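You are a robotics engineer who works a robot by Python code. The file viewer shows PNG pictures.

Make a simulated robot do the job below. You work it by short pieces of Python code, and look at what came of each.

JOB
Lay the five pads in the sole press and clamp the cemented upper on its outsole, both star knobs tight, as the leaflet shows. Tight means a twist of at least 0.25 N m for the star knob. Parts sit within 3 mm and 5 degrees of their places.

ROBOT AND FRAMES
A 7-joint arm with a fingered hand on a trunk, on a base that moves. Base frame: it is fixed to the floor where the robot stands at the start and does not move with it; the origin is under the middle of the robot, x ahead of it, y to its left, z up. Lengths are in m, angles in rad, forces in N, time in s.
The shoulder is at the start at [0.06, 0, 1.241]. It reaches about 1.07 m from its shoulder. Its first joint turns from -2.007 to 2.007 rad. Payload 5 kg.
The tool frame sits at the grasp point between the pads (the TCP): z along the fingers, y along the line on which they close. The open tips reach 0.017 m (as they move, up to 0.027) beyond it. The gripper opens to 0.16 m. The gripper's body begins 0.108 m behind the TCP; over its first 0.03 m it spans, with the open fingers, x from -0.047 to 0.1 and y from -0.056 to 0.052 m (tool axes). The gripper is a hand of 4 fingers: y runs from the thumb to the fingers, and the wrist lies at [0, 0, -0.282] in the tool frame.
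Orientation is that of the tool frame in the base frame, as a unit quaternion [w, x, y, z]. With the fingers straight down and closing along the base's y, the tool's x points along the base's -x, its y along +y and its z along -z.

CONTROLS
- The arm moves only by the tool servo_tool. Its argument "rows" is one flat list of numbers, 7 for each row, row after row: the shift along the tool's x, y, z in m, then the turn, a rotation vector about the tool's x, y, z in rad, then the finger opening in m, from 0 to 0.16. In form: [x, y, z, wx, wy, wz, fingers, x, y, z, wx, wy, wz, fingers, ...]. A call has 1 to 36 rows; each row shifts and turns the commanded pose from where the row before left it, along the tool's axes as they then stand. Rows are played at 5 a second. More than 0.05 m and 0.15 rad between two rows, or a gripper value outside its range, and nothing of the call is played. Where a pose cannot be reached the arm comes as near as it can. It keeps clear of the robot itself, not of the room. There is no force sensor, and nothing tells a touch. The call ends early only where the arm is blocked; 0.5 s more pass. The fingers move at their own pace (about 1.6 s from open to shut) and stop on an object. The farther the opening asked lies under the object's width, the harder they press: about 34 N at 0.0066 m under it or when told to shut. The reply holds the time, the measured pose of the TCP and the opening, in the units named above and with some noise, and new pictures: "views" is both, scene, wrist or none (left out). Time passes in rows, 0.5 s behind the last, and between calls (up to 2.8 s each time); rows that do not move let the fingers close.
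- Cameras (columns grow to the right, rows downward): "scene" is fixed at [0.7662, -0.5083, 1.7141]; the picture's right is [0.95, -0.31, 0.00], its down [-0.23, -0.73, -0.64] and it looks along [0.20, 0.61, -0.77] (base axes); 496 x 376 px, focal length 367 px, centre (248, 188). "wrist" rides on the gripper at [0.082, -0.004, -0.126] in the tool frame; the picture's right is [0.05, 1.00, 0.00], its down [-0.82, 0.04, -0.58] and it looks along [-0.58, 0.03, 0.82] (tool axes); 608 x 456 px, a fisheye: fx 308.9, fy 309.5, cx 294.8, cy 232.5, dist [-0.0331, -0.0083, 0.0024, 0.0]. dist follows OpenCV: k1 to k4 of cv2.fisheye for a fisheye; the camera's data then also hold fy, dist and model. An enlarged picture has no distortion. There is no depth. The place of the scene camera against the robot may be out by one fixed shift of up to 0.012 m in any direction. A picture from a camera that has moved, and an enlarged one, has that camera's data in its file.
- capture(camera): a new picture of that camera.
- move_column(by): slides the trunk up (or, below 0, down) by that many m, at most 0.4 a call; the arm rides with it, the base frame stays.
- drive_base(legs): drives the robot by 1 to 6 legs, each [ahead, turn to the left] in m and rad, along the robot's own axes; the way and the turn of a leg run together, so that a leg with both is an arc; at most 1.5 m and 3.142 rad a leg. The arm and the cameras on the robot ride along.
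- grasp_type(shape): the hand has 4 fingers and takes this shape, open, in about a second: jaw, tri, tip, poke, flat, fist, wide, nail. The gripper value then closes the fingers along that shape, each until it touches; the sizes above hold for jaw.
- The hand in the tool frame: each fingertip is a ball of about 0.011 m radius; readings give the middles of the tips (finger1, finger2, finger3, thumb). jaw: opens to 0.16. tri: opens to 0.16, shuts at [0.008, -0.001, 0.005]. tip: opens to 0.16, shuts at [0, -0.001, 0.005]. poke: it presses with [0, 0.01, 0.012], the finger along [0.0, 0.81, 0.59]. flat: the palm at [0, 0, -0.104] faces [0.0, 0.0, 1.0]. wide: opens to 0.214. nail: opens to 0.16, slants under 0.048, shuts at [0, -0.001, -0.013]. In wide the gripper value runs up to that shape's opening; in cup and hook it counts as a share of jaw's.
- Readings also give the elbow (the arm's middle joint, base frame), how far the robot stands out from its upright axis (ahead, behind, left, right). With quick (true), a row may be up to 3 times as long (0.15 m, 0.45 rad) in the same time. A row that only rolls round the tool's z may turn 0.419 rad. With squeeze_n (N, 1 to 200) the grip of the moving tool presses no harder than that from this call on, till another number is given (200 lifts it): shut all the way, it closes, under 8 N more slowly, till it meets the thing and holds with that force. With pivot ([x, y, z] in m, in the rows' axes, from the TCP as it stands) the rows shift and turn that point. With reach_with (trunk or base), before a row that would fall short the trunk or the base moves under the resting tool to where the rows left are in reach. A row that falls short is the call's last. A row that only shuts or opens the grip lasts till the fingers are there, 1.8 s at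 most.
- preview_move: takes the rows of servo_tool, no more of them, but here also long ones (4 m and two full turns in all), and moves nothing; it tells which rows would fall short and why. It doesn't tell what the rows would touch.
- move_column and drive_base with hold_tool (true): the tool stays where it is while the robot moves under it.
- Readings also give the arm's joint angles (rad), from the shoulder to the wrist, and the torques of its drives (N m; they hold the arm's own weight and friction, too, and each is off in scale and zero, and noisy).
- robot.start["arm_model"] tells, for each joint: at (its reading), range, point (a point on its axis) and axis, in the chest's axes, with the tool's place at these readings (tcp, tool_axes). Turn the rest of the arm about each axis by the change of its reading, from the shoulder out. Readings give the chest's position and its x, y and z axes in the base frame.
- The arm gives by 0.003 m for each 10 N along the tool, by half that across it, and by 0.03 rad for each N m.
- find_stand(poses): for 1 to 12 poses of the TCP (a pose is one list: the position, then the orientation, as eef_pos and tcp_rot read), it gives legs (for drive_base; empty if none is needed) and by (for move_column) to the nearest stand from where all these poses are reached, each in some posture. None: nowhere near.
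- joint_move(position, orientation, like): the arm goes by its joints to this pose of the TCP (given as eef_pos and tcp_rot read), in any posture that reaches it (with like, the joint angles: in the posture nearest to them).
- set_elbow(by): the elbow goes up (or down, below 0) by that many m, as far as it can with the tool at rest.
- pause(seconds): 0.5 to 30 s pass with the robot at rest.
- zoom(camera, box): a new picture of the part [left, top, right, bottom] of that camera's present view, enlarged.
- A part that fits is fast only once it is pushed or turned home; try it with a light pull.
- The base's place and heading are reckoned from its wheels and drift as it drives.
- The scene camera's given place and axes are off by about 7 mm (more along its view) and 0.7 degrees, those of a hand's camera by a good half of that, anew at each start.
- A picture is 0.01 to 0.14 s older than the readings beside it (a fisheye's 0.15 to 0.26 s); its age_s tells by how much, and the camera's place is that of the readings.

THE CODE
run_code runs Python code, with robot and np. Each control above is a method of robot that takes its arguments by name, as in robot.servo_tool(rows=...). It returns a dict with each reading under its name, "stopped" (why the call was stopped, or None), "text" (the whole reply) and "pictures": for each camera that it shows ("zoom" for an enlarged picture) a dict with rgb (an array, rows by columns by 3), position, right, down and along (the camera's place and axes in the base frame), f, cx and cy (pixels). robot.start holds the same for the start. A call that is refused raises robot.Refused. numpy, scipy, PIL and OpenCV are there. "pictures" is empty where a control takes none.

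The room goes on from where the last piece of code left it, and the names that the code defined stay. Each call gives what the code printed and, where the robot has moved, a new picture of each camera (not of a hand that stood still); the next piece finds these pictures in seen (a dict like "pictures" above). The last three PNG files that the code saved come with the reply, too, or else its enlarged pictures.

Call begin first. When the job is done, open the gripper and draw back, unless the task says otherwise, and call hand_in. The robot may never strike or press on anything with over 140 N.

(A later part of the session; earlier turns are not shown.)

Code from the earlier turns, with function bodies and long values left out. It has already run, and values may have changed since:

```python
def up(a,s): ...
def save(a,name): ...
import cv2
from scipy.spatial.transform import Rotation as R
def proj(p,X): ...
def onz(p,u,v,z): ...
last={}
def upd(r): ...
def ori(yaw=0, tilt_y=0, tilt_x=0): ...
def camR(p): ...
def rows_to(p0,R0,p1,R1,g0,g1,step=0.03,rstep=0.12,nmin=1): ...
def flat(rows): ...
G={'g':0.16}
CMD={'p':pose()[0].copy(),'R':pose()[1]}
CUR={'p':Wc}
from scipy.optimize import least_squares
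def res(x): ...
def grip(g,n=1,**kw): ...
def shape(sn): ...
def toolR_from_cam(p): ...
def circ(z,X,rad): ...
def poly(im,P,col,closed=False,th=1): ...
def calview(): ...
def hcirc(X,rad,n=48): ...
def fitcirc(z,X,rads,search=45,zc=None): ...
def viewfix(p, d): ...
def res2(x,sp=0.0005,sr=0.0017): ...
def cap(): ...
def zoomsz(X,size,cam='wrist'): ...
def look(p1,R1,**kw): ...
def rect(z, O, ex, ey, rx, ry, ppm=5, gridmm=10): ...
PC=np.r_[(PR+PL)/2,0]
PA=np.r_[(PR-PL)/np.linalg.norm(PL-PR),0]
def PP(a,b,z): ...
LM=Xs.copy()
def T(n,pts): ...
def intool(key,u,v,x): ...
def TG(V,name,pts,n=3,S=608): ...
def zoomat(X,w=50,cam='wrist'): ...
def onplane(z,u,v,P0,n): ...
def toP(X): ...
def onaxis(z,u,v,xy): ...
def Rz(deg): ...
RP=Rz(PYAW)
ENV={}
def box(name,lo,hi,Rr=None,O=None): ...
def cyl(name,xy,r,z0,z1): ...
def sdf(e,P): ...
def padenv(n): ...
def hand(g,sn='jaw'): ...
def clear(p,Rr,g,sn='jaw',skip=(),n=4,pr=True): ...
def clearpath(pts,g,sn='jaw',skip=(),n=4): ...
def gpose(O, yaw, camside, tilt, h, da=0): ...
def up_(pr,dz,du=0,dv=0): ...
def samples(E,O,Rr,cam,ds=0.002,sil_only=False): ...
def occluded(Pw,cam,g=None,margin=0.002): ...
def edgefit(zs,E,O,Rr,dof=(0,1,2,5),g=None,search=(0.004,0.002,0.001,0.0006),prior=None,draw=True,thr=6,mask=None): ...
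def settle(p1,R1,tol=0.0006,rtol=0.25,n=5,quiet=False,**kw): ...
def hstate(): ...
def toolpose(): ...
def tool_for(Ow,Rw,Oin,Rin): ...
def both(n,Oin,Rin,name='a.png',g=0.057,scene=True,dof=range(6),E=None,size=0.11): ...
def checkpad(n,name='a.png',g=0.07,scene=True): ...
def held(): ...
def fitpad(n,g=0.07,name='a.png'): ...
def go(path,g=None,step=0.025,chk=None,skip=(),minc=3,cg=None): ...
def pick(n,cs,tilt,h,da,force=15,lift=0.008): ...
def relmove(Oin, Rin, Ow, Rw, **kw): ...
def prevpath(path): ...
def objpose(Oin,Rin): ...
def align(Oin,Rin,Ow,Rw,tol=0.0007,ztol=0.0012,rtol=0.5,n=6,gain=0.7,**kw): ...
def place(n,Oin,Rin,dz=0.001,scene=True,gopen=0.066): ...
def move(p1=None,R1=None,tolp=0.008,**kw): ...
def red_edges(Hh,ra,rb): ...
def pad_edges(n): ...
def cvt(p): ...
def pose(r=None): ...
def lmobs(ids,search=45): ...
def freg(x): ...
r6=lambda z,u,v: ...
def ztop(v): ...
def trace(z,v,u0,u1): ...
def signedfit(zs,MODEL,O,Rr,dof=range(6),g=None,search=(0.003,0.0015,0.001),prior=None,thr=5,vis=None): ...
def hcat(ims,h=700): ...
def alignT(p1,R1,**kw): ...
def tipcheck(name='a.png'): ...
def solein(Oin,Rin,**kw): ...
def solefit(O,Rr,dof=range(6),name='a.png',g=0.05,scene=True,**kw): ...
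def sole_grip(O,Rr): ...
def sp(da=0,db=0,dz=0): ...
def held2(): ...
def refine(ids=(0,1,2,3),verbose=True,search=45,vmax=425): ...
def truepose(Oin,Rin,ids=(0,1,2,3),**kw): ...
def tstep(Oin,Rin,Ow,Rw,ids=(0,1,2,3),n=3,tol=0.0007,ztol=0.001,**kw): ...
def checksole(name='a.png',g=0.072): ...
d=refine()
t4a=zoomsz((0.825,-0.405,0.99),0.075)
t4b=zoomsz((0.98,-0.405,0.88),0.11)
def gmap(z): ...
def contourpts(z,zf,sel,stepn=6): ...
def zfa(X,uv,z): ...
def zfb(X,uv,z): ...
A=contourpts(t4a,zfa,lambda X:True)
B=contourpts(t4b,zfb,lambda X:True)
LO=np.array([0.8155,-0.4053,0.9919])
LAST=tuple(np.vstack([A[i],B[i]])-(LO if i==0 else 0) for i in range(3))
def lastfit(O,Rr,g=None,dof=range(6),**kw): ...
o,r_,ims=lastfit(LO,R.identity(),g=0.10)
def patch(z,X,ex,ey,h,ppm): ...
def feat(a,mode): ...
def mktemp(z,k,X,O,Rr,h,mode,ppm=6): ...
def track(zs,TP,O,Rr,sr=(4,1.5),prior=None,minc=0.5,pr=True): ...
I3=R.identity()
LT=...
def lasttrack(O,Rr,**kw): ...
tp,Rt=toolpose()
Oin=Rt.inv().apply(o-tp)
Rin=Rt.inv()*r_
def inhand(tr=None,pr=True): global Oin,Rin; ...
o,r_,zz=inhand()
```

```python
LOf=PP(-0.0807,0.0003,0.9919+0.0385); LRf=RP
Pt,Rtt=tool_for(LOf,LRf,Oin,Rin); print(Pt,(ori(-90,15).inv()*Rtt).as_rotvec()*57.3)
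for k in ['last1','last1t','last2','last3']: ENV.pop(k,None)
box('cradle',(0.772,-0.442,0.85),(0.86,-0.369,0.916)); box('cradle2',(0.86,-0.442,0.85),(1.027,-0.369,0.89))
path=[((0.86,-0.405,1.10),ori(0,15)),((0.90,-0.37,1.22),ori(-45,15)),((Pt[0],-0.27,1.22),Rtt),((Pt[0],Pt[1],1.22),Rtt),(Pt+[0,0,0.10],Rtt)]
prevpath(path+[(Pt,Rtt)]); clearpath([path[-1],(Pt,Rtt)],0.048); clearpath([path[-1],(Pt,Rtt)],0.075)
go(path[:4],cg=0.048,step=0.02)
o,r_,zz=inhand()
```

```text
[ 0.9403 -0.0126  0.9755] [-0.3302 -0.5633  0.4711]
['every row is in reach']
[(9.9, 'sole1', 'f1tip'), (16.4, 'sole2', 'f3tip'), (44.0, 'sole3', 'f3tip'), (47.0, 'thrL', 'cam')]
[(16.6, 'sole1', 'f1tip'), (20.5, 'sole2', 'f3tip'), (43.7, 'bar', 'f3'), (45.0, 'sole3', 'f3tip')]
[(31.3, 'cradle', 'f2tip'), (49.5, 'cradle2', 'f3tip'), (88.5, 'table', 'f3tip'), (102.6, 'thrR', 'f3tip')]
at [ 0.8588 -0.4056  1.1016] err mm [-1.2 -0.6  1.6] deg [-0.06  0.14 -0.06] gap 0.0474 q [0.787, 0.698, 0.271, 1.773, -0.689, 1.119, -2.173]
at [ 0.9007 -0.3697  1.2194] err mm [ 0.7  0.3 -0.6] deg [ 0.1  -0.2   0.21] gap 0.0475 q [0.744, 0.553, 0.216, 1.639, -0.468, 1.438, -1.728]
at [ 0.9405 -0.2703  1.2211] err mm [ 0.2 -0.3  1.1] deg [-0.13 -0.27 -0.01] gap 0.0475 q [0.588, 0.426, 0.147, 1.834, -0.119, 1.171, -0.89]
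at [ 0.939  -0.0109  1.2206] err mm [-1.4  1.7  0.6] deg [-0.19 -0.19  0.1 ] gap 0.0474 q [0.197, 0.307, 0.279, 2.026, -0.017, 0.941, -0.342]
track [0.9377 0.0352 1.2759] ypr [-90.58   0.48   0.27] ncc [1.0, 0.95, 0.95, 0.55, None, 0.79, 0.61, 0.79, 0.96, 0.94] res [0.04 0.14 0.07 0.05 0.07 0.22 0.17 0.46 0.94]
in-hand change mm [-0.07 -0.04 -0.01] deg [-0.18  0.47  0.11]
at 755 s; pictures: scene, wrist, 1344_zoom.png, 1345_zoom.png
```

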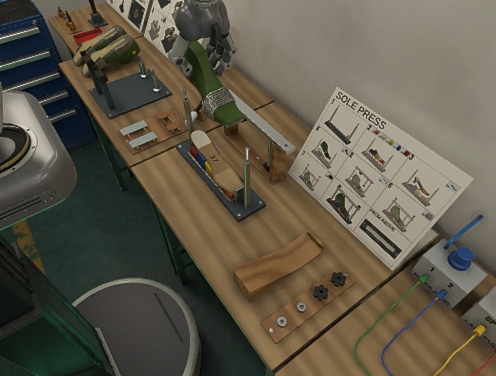

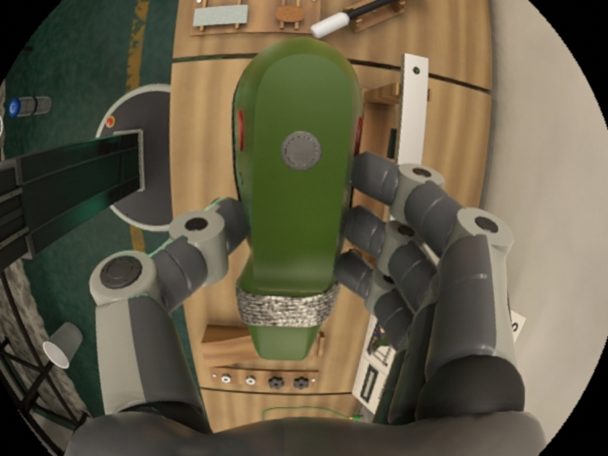

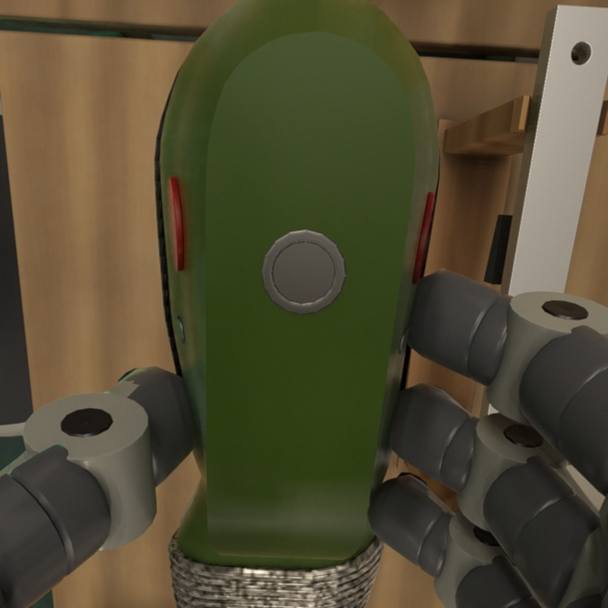

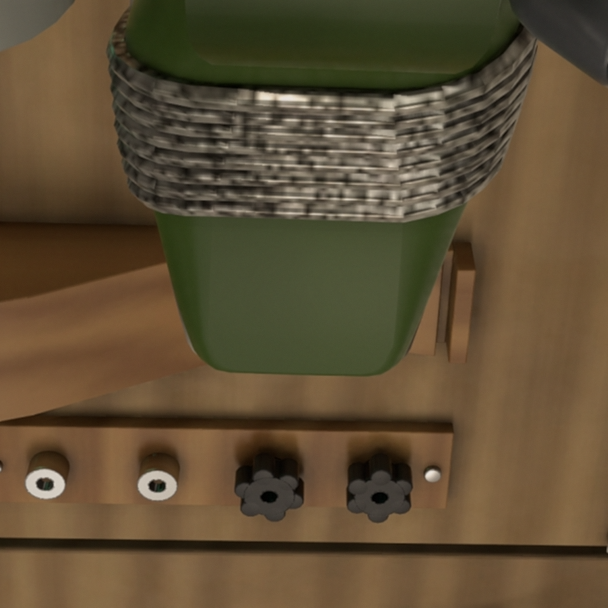

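```python
Pt,Rtt=tool_for(LOf,LRf,Oin,Rin)
move(Pt+[0,0,0.20],Rtt,step=0.02); move(Pt+[0,0,0.025],Rtt,step=0.015)
o,r_,zz=inhand(); print(toP(o),LM)
p=CUR['p']; im=up(p['rgb'],2)
for i in range(6):
    u,v=proj(p,LM[i])[0]*2; cv2.circle(im,(int(u),int(v)),4,(255,0,255),1)
save(im,'a.png'); save(zoomsz(PP(0,0,0.96),0.36,'scene')['rgb'],'b.png'); save(zoomsz(PP(0.135,0,0.90),0.14)['rgb'],'c.png')
```

```text
at [ 0.9406 -0.0127  1.1764] err mm [0.3 0.3 0.6] deg [ 0.23 -0.07 -0.11] gap 0.0474 q [0.19, 0.391, 0.271, 2.047, 0.005, 0.827, -0.323]
at [ 0.9396 -0.013   1.0001] err mm [-0.8 -0.  -0.7] deg [-0.15  0.07 -0.09] gap 0.0475 q [0.176, 0.784, 0.258, 2.025, 0.07, 0.41, -0.26]
track [0.9392 0.0317 1.0528] ypr [-90.58   0.32  -0.23] ncc [0.99, 0.96, 0.96, None, None, 0.61, 0.63, 0.76, 0.96, 0.96] res [0.06 0.13 0.01 0.14 0.28 0.2  0.08 0.16]
in-hand change mm [-0.44 -0.06  0.35] deg [-0.12  0.37  0.13]
[-0.0806  0.0007  1.0528] [[ 0.8989 -0.219   0.8687]
 [ 0.975  -0.2195  0.8688]
 [ 0.9012  0.1274  0.869 ]
 [ 0.9772  0.1269  0.8691]
 [ 0.937  -0.2039  1.0985]
 [ 0.939   0.1062  1.0981]]
at 760 s; pictures: scene, wrist, a.png, b.png, c.png
```

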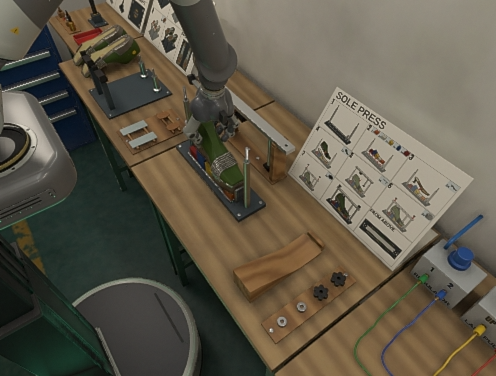

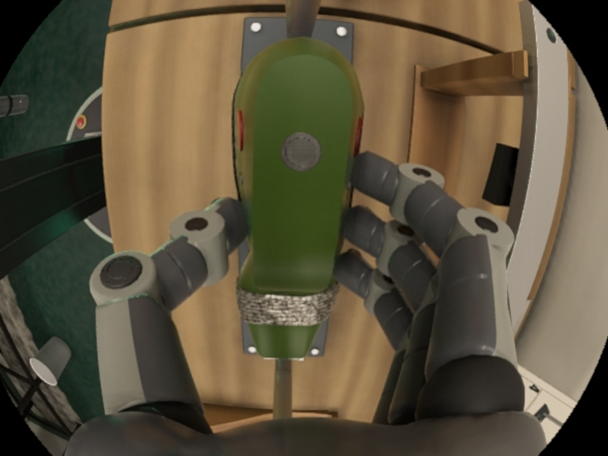

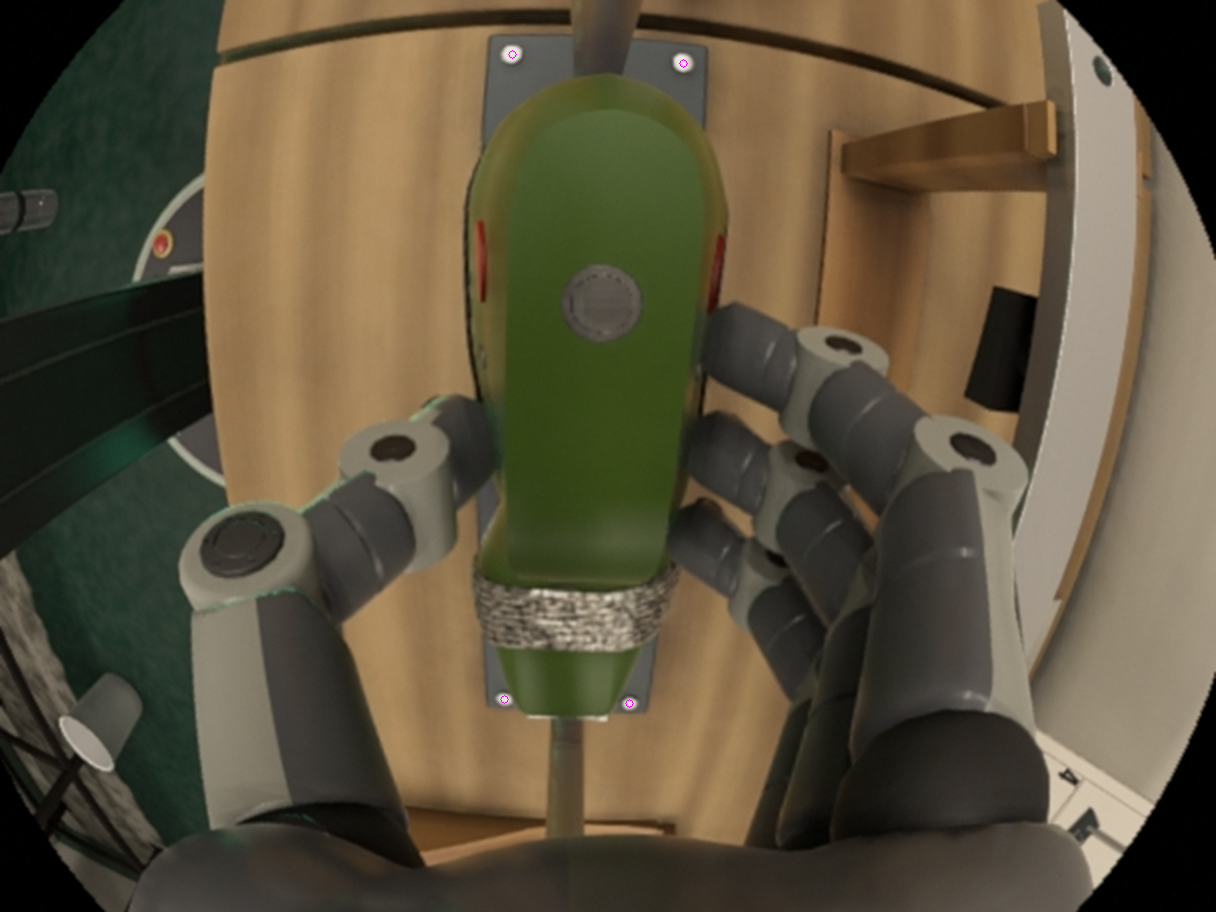

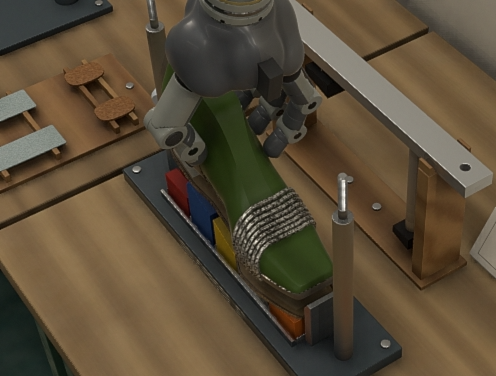

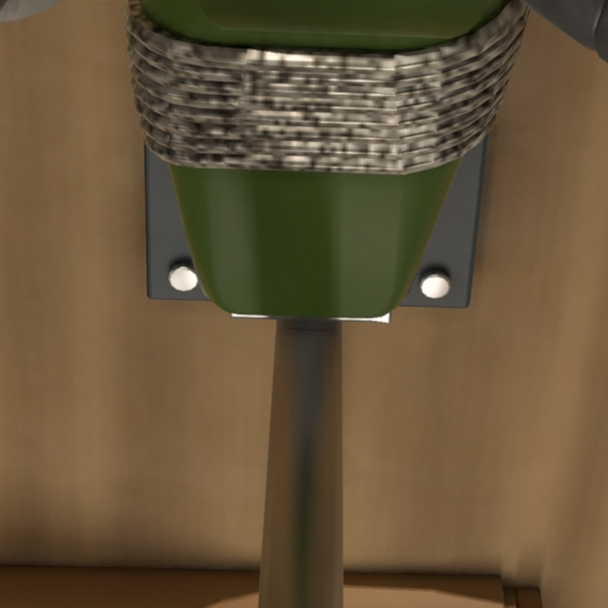

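```python
O,Rr=tstep(Oin,Rin,LOf+[0,0,0.022]-PA*0.0015,LRf,n=2)
move(CMD['p']+[0,0,-0.012],sync=0,step=0.004,quiet=True)
o,r_,zz=inhand(); O,Rr=tstep(Oin,Rin,LOf+[0,0,0.009]-PA*0.001,LRf,n=2)
move(CMD['p']+[0,0,-0.005],sync=0,step=0.003,quiet=True)
o,r_,zz=inhand(); O,Rr=tstep(Oin,Rin,LOf+[0,0,0.003],LRf,n=3,tol=0.0005); hstate()
save(hcat([zoomsz(PP(0.11,0,0.91),0.09,'scene')['rgb'],zoomsz(PP(0.115,0,0.91),0.09)['rgb']]),'a.png'); save(zoomsz(PP(0,0,0.94),0.30,'scene')['rgb'],'b.png')
```

```text
off mm a,b,z [1.8 0.2 0.2] ypr [-0.22  0.33 -0.25]
  off mm a,b,z [-0.   0.8 -0.3] ypr [-0.22  0.02  0.15]
  off mm a,b,z [ 0.5 -0.6  0.3] ypr [0.27 0.23 0.06]
track [0.938  0.0342 1.0421] ypr [-90.1    0.14   0.02] ncc [1.0, 0.96, 0.95, None, None, 0.53, 0.64, 0.76, 0.92, 0.94] res [0.14 0.17 0.02 0.21 0.18 0.09 0.11 0.04]
in-hand change mm [0.01 0.04 0.12] deg [ 0.07 -0.01 -0.  ]
  off mm a,b,z [-0.8  0.1  1.5] ypr [0.29 0.16 0.1 ]
  off mm a,b,z [-0.6  0.8 -0.4] ypr [-0.26 -0.22 -0.28]
  off mm a,b,z [ 0.1  0.  -0.1] ypr [ 0.11 -0.31  0.02]
track [0.9392 0.0324 1.0366] ypr [-90.3   -0.27   0.03] ncc [1.0, 0.96, 0.95, None, None, 0.53, 0.64, 0.77, 0.93, 0.94] res [0.18 0.14 0.04 0.25 0.16 0.04 0.07 0.06]
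in-hand change mm [-0.03  0.01  0.08] deg [-0.02 -0.01  0.  ]
  off mm a,b,z [-0.1  0.1  1.4] ypr [ 0.13 -0.24  0.  ]
  off mm a,b,z [-0.  -0.6  0.4] ypr [0.09 0.26 0.26]
  off mm a,b,z [-0.1 -0.1  0.7] ypr [ 0.09  0.01 -0.06]
gap 0.0473 tips [[0.0305, 0.035, 0.0063], [0.0002, 0.0354, 0.0051], [-0.0302, 0.0341, 0.0071], [-0.0005, -0.0336, 0.0043]] tq [-0.06, -32.14, 4.61, -6.83, 0.01, -0.03, -0.17]
at 772 s; pictures: scene, wrist, a.png, b.png
```

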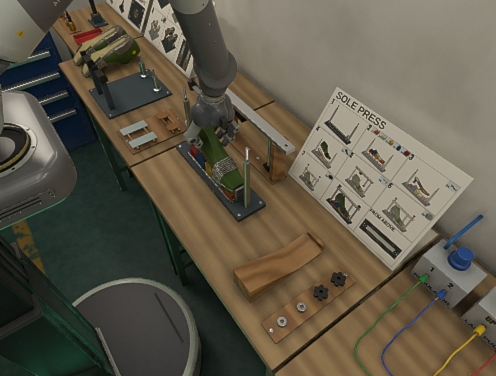

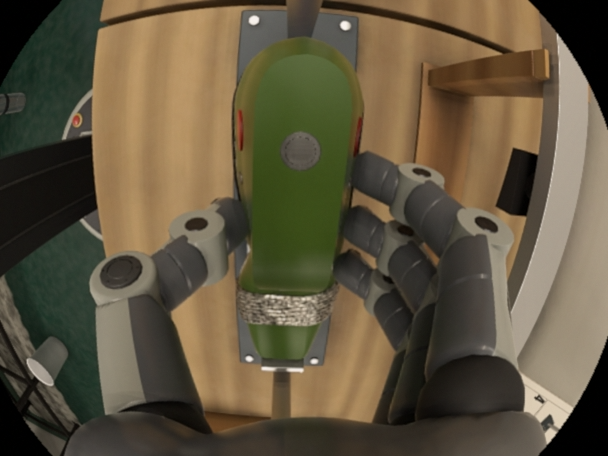

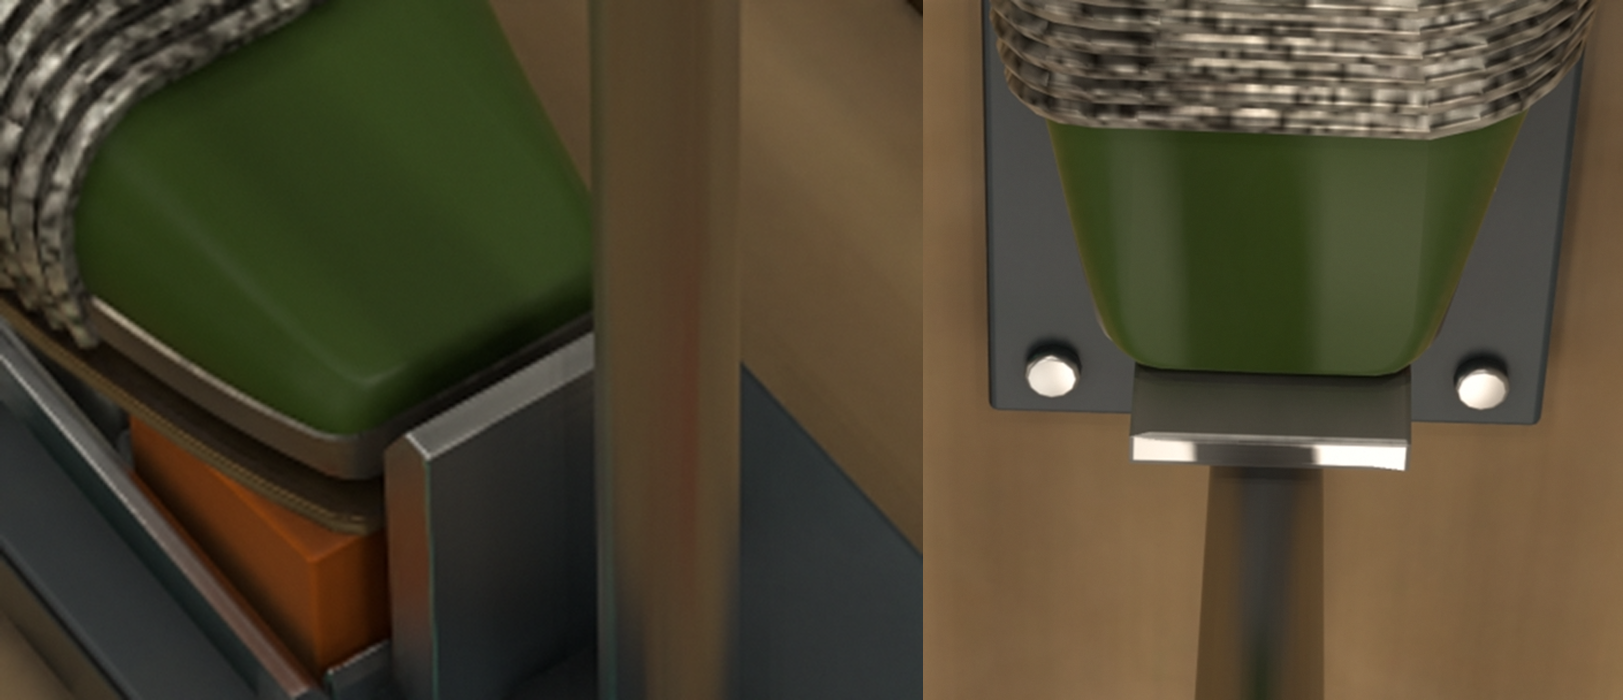

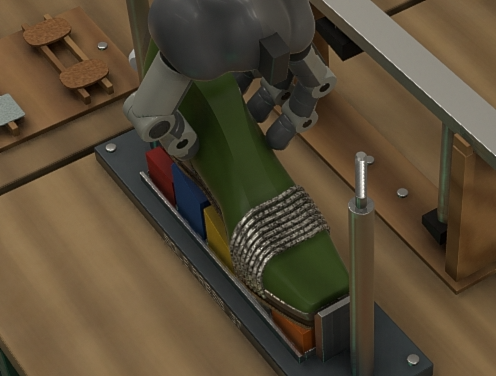

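```python
for i in range(3):
    move(CMD['p']+[0,0,-0.0017],sync=0,step=0.002,quiet=True,hold=1)
    o,r_,zz=inhand(pr=False); O,Rr=tstep(Oin,Rin,LOf,LRf,n=0); print(CMD['p'][2].round(4),pose()[0][2].round(4),last['joint_torques'] if 'joint_torques' in last else '')
hstate()
save(hcat([zoomsz(PP(0.11,0,0.91),0.09,'scene')['rgb'],zoomsz(PP(0.115,0,0.91),0.09)['rgb']]),'a.png')
```

```text
in-hand change mm [ 0.12 -0.14  0.4 ] deg [-0.13 -0.27  0.1 ]
  off mm a,b,z [-0.8 -0.   1.3] ypr [-0.03 -0.3   0.06]
0.9795 0.9791 
in-hand change mm [-0.04 -0.03  0.02] deg [-0.06  0.01  0.03]
  off mm a,b,z [ 0.1 -0.3 -0.4] ypr [-0.04 -0.22  0.09]
0.9778 0.9785 
in-hand change mm [ 0.08 -0.   -0.24] deg [ 0.08  0.06 -0.05]
  off mm a,b,z [-0.4  0.3 -1.5] ypr [-0.01 -0.17 -0.03]
0.9761 0.9768 
gap 0.0473 tips [[0.0305, 0.035, 0.0063], [0.0002, 0.0354, 0.0051], [-0.0302, 0.0341, 0.0071], [-0.0005, -0.0336, 0.0043]] tq [0.08, -32.33, 4.6, -7.22, 0.03, -0.06, -0.17]
at 776 s; pictures: scene, wrist, a.png
```

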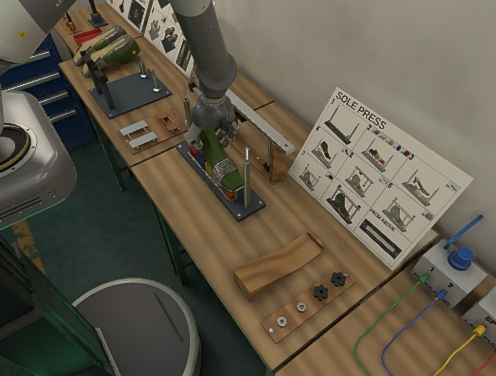

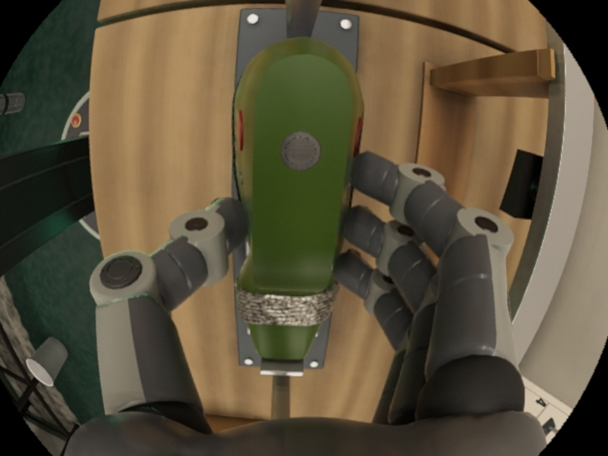

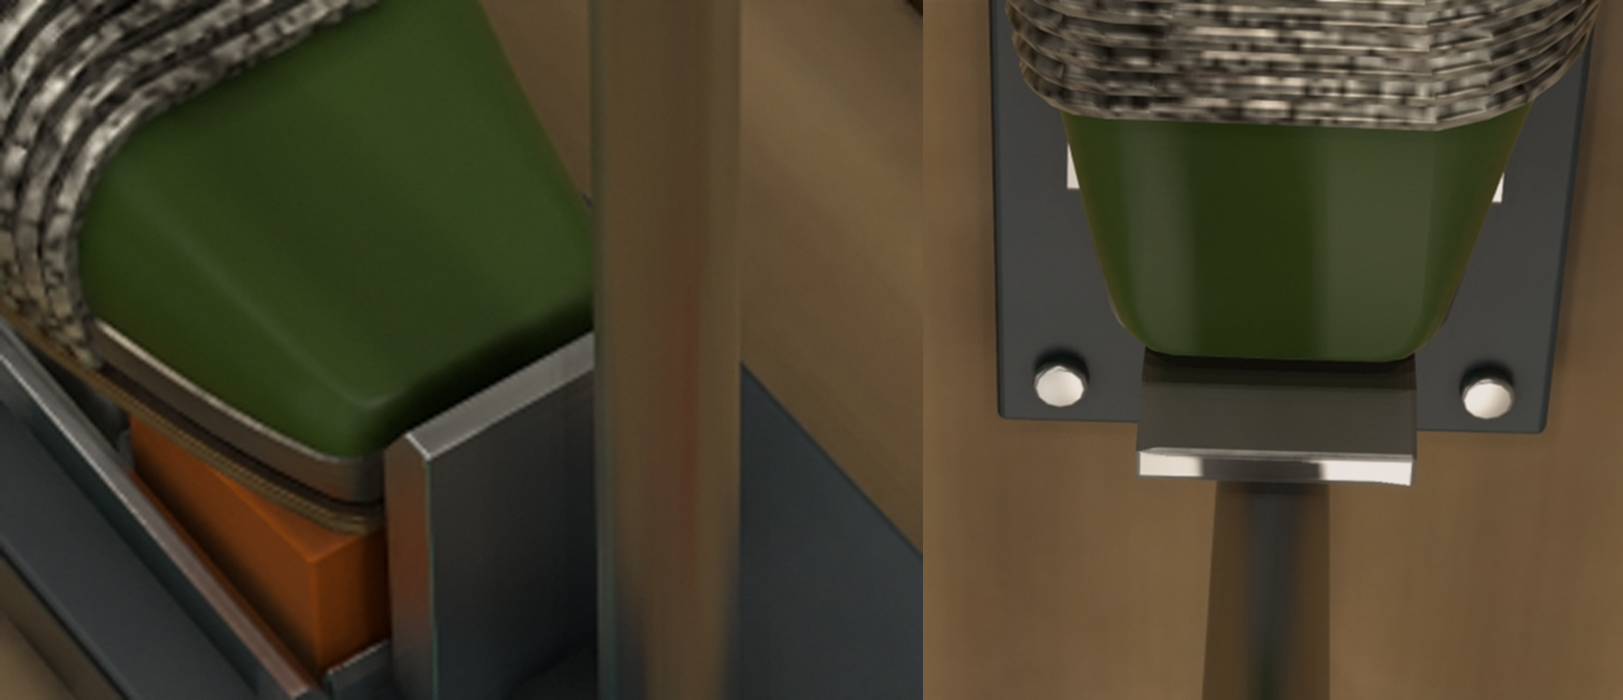

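```python
for i in range(2):
    move(CMD['p']+[0,0,-0.0015],sync=0,step=0.002,quiet=True,hold=1)
    o,r_,zz=inhand(pr=False); O,Rr=tstep(Oin,Rin,LOf,LRf,n=0); print(CMD['p'][2].round(4),pose()[0][2].round(4)); hstate()
save(hcat([zoomsz(PP(0.11,0,0.91),0.09,'scene')['rgb'],zoomsz(PP(-0.07,-0.02,0.93),0.12,'scene')['rgb']]),'a.png')
```

```text
in-hand change mm [0.03 0.1  0.36] deg [ 0.   -0.19  0.07]
  off mm a,b,z [ 0.1 -0.3 -3.2] ypr [-0.06 -0.38  0.  ]
0.9746 0.9747
gap 0.0473 tips [[0.0305, 0.035, 0.0063], [0.0002, 0.0354, 0.0051], [-0.0302, 0.0341, 0.0071], [-0.0005, -0.0336, 0.0043]] tq [0.17, -31.13, 3.98, -6.99, 0.02, -0.1, -0.16]
in-hand change mm [ 0.07  0.02 -0.28] deg [ 0.05 -0.02 -0.03]
  off mm a,b,z [ 0.1 -0.2 -3.2] ypr [-0.   -0.38 -0.02]
0.9731 0.9744
gap 0.0475 tips [[0.0305, 0.035, 0.0063], [0.0002, 0.0354, 0.0051], [-0.0302, 0.0341, 0.0071], [-0.0005, -0.0336, 0.0043]] tq [0.23, -28.58, 3.6, -5.82, -0.04, -0.22, -0.15]
at 779 s; pictures: scene, wrist, a.png
```

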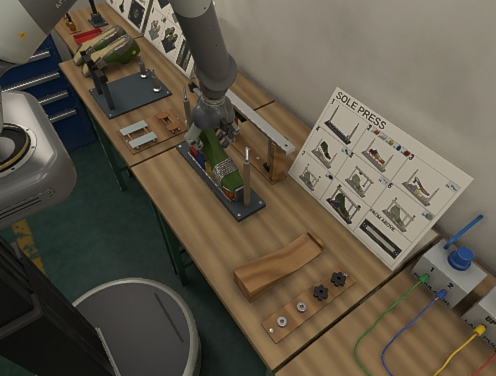

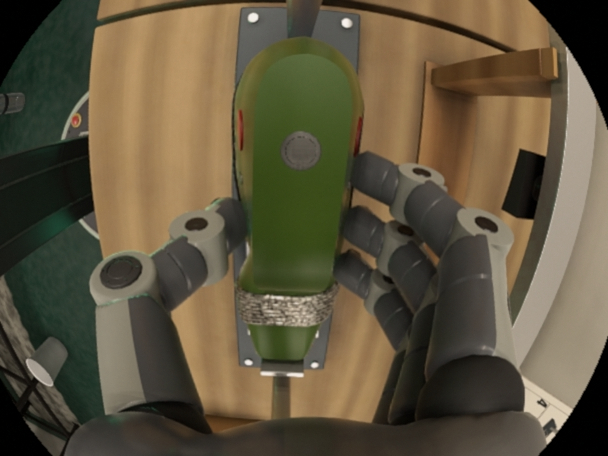

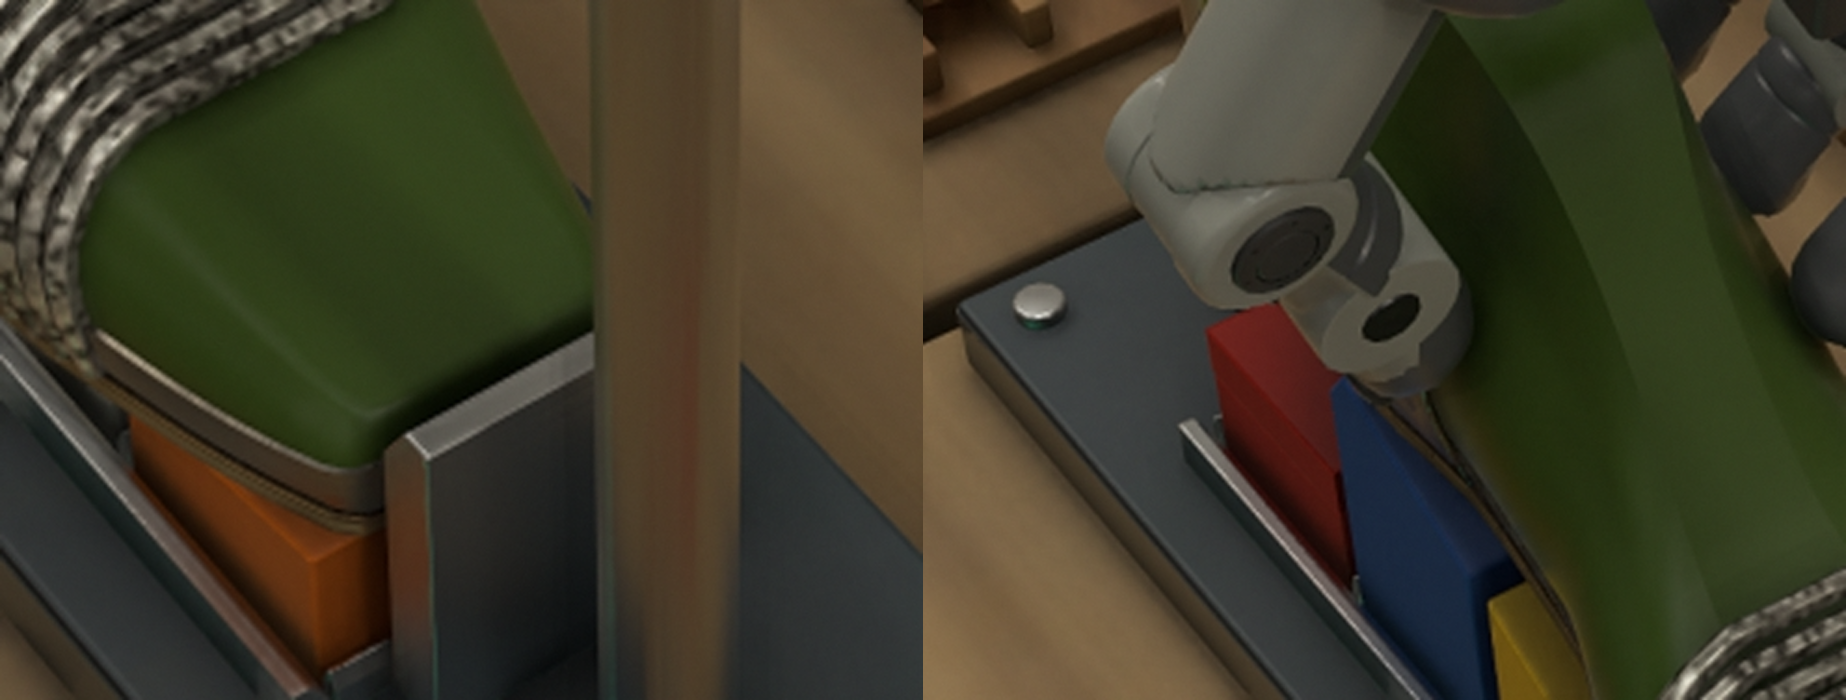

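```python
move(CMD['p']+[0,0,0.0005],sync=0,step=0.002,quiet=True,hold=1)
grip(0.0,squeeze_n=5); upd(robot.pause(seconds=1.0))
for g in (0.052,0.058,0.066,0.08): grip(g,n=2)
upd(robot.pause(seconds=1.0))
o,r_,zz=inhand(); O,Rr=tstep(Oin,Rin,LOf,LRf,n=0); hstate()
LOa,LRa=O,Rr
save(hcat([zoomsz(PP(0.11,0,0.91),0.09,'scene')['rgb'],zoomsz(PP(0.115,0,0.91),0.09)['rgb']]),'a.png')
```

```text
track [0.9392 0.0316 1.0283] ypr [-90.39  -0.27   0.04] ncc [1.0, 0.98, 0.95, None, None, None, 0.63, 0.78, 0.91, 0.9] res [0.1  0.04 0.05 0.08 0.09 0.12 0.1 ]
in-hand change mm [-0.09  0.4  -1.73] deg [ 0.03  0.14 -0.02]
  off mm a,b,z [ 0.5 -0.3 -2.8] ypr [ 0.03 -0.26 -0.03]
gap 0.0792 tips [[0.0294, 0.0494, 0.0053], [0.0, 0.0495, 0.0066], [-0.0301, 0.05, 0.0061], [-0.0001, -0.0532, 0.0038]] tq [-0.04, -29.56, 3.57, -6.08, -0.06, -0.1, -0.21]
at 787 s; pictures: scene, wrist, a.png
```

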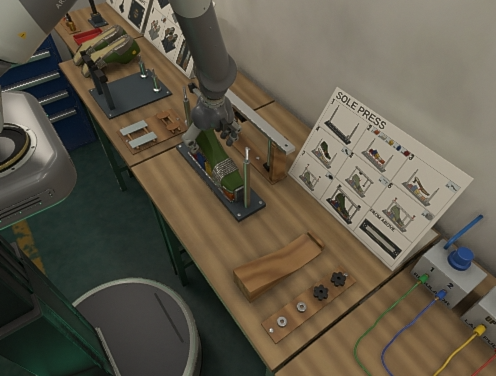

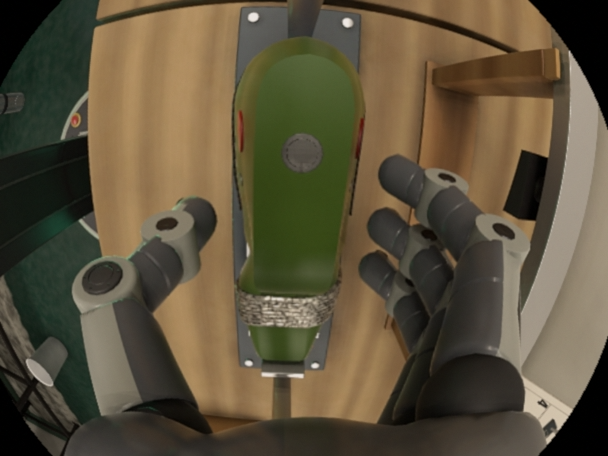

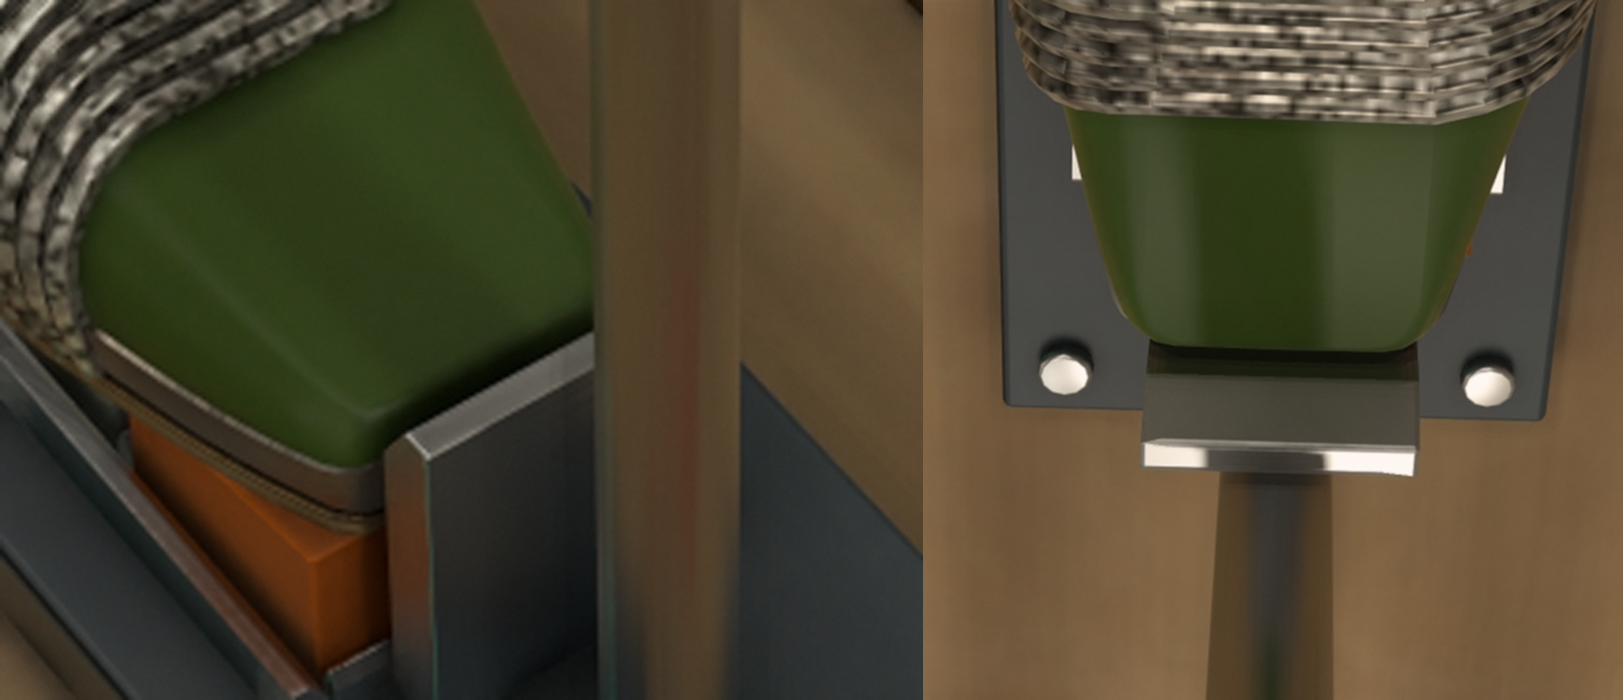

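```python
O0=np.r_[PC[:2],0]
box('lastA',(-0.132,-0.032,0.93),(-0.005,0.032,0.998),RP,O0); box('lastAt',(-0.12,-0.022,0.99),(-0.015,0.022,1.033),RP,O0)
box('lastB',(-0.005,-0.035,0.89),(0.03,0.035,0.978),RP,O0); box('lastC',(0.03,-0.042,0.89),(0.12,0.042,0.945),RP,O0)
move(CMD['p']+[0,0,0.08],sync=0,step=0.015,quiet=True)
path=[((0.938,-0.02,1.17),ori(-90,10)),((0.87,-0.04,1.17),ori(-45,5)),((0.84,-0.049,1.13),ori(0,-10))]
prevpath(path); go(path,g=0.10)
for pp in [((0.85,-0.049,1.04),ori(0,-18)),((0.86,-0.049,0.98),ori(0,-25))]:
    clearpath([(CMD['p'],CMD['R']),pp],0.16); prevpath([pp])
```

```text
['every row is in reach']
[(30.2, 'lastAt', 'f3tip'), (41.1, 'lastA', 'f3tip'), (57.3, 'lastB', 'f3tip'), (59.0, 'bar', 'f3tip')]
at [ 0.9412 -0.0191  1.1694] err mm [ 3.2  0.9 -0.6] deg [0.03 0.05 0.11] gap 0.0986 q [0.117, 0.398, 0.222, 2.04, -0.077, 0.819, -0.241]
at [ 0.87   -0.0394  1.1704] err mm [0.  0.6 0.4] deg [-0.42 -0.2  -0.01] gap 0.0987 q [0.197, 0.295, 0.34, 2.199, -0.269, 0.833, -0.841]
at [ 0.8391 -0.0499  1.1313] err mm [-0.9 -0.9  1.3] deg [ 0.26 -0.03  0.2 ] gap 0.0991 q [0.216, 0.223, 0.391, 2.489, -0.463, 0.337, -1.152]
[(26.7, 'lastAt', 'f3tip'), (41.6, 'lastA', 'f3tip'), (66.9, 'postL', 'f3tip'), (72.2, 'thrL', 'f3tip')]
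['every row is in reach']
[(5.9, 'lastA', 'f3tip'), (16.0, 'lastAt', 'f3tip'), (23.6, 'sole1', 'f3tip'), (33.6, 'lastC', 'thtip')]
['every row is in reach']
at 794 s; pictures: scene, wrist
```

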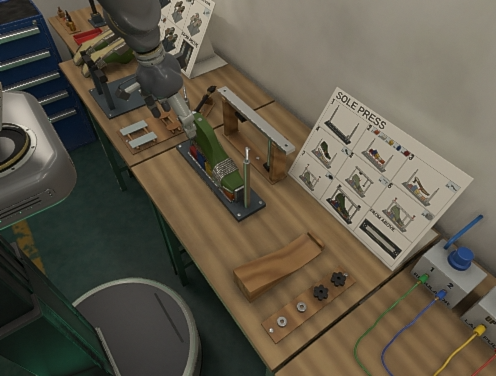

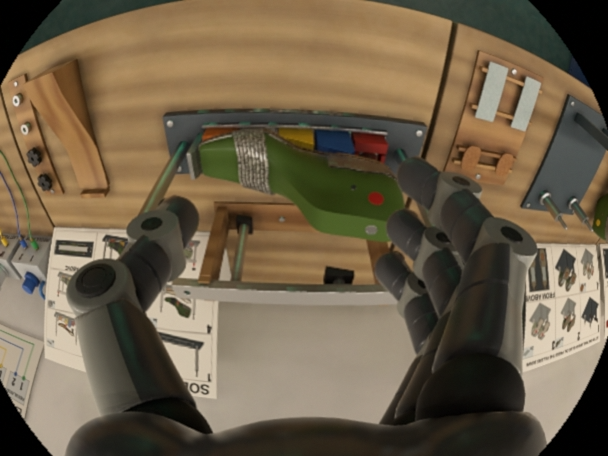

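```python
path=[((0.835,-0.049,1.04),ori(0,-15)),((0.835,-0.049,0.95),ori(0,-27))]
prevpath(path); go(path,g=0.16,minc=15)
upd(robot.pause(seconds=0.6)); cap(); d=refine((0,1,2,3))
sv=viewfix(zoomsz(PP(0,0,0.95),0.30),d); svh=viewfix(zoomsz(PP(-0.08,-0.02,0.95),0.14),d); svt=viewfix(zoomsz(PP(0.07,-0.02,0.91),0.14),d)
print(sv['position'])
save(rect(sv,PP(0,-0.025,0),PA,(0,0,1),(-165,165),(855,1060),ppm=4),'a.png')
save(hcat([svh['rgb'][::-1,::-1],svt['rgb'][::-1,::-1]]),'b.png')
```

```text
['would fall short: row 2 (row 2: joint 4 at its end (1 is at the shoulder); short by 0.067 m and 0.157 rad; another posture of the arm reaches the last pose; with reach_with the robot looks for a place from which the rows are in reach)']
[(30.5, 'lastA', 'f3tip'), (31.1, 'sole1', 'f3tip'), (40.1, 'lastAt', 'f3tip'), (43.7, 'sole2', 'f3tip')]
at [ 0.8355 -0.0477  1.0413] err mm [0.5 1.3 1.3] deg [-0.2  -0.21  0.02] gap 0.1584 q [-0.534, 0.517, -0.36, 2.553, -0.559, -0.229, -0.661]
at [ 0.8342 -0.0477  1.0256] err mm [-0.8  1.3 75.6] deg [-0.23 10.15  0.03] gap 0.1595 q [-0.606, 0.599, -0.421, 2.56, -0.45, -0.346, -0.67]
time_s: 796.0
eef_pos: [0.8081, 0.2117, 1.0257]
tcp_rot: [0.145, -0.155, 0.977, 0.021]
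finger_gap: 0.1595
shape: jaw
fingertips: [[0.0298, 0.0899, 0.0062], [-0.0007, 0.0913, 0.0068], [-0.0299, 0.0898, 0.0059], [-0.0004, -0.0929, 0.0047]]
joint angles: [-0.606, 0.599, -0.421, 2.56, -0.45, -0.346, -0.67]
joint torques: [-0.57, -20.87, -3.94, -3.47, 0.02, -0.78, -0.17]
elbow: [0.6425, 0.2372, 1.677]

Traceback (most recent call last):
  File "code109", line 2, in <module>
    prevpath(path); go(path,g=0.16,minc=15)
                    ~~^^^^^^^^^^^^^^^^^^^^^
  File "code50", line 12, in go
    move(*pp,g=g,step=step)
    ~~~~^^^^^^^^^^^^^^^^^^^
  File "code62", line 12, in move
    print(r['text'][:400]); CMD['p'],CMD['R']=p,Rr; raise RuntimeError('fell short')
                                                    ^^^^^^^^^^^^^^^^^^^^^^^^^^^^^^^^
RuntimeError: fell short
at 796 s; pictures: scene, wrist
```

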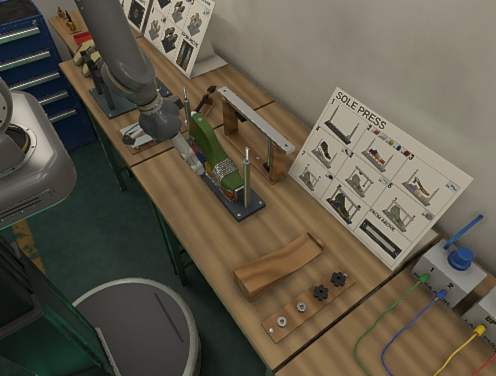

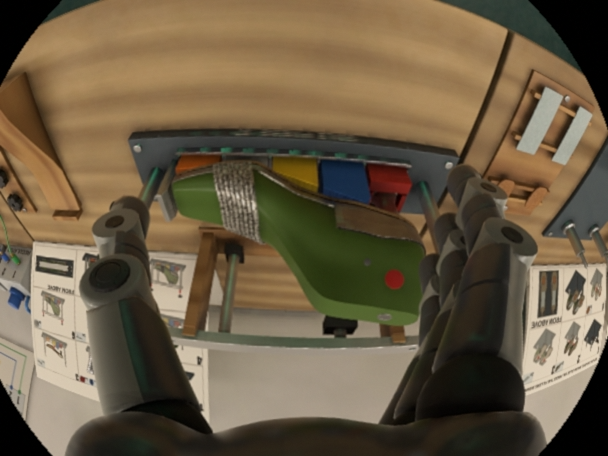

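```python
def prevok(path):
    rows=[];p0,R0=CMD['p'],CMD['R']
    for p1,R1 in path:
        rows+=rows_to(p0,R0,np.array(p1),R1,0.07,0.07,step=0.15,rstep=0.5); p0,R0=np.array(p1),R1
    t=robot.preview_move(rows=flat(rows))['text']; ok='every row is in reach' in t
    if not ok: print(t[:300])
    return ok
def go(path,g=None,step=0.025,chk=None,skip=(),minc=3,cg=None,quiet=False):
    o=clearpath([(CMD['p'],CMD['R'])]+path,cg or (G['g'] if g is None else g),last['shape'],skip=skip)
    assert o[0][0]>minc,'too close'
    assert prevok(path),'out of reach'
    for pp in path:
        move(*pp,g=g,step=step,quiet=quiet)
        if chk: chk()
CMD['p'],CMD['R']=pose()
go([((0.836,-0.049,1.0),ori(0,-15)),((0.836,-0.049,0.92),ori(0,-17))],g=0.16,minc=15)
upd(robot.pause(seconds=0.6)); cap(); d=refine((0,1,2,3))
sv=viewfix(zoomsz(PP(0,0,0.95),0.30),d); svh=viewfix(zoomsz(PP(-0.08,-0.02,0.95),0.14),d); svt=viewfix(zoomsz(PP(0.07,-0.02,0.91),0.14),d)
print(sv['position'])
save(rect(sv,PP(0,-0.025,0),PA,(0,0,1),(-165,165),(855,1060),ppm=4),'a.png')
save(hcat([svh['rgb'][::-1,::-1],svt['rgb'][::-1,::-1]]),'b.png')
```

```text
[(29.1, 'lastA', 'f3tip'), (29.1, 'sole1', 'f3tip'), (37.0, 'sole2', 'f3tip'), (39.1, 'lastAt', 'f3tip')]
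at [ 0.8368 -0.0493  0.9978] err mm [ 0.8 -0.3 -2.2] deg [-0.07 -0.12  0.04] gap 0.1595 q [-0.569, 0.684, -0.386, 2.517, -0.449, -0.375, -0.649]
at [ 0.8364 -0.0492  0.9198] err mm [ 0.4 -0.2 -0.2] deg [ 0.27  0.19 -0.11] gap 0.1595 q [-0.616, 0.983, -0.389, 2.436, -0.229, -0.644, -0.607]
ids [(0, 325), (1, 215), (2, 215), (3, 193)] before [1.8 7.2 3.9 4.7] after [3.1 5.8 2.3 6.2] D [0.62 0.72 0.88] [ 0.03 -0.06 -0.05]
[ 0.7175 -0.0531  1.0168]
at 799 s; pictures: scene, wrist, a.png, b.png
```

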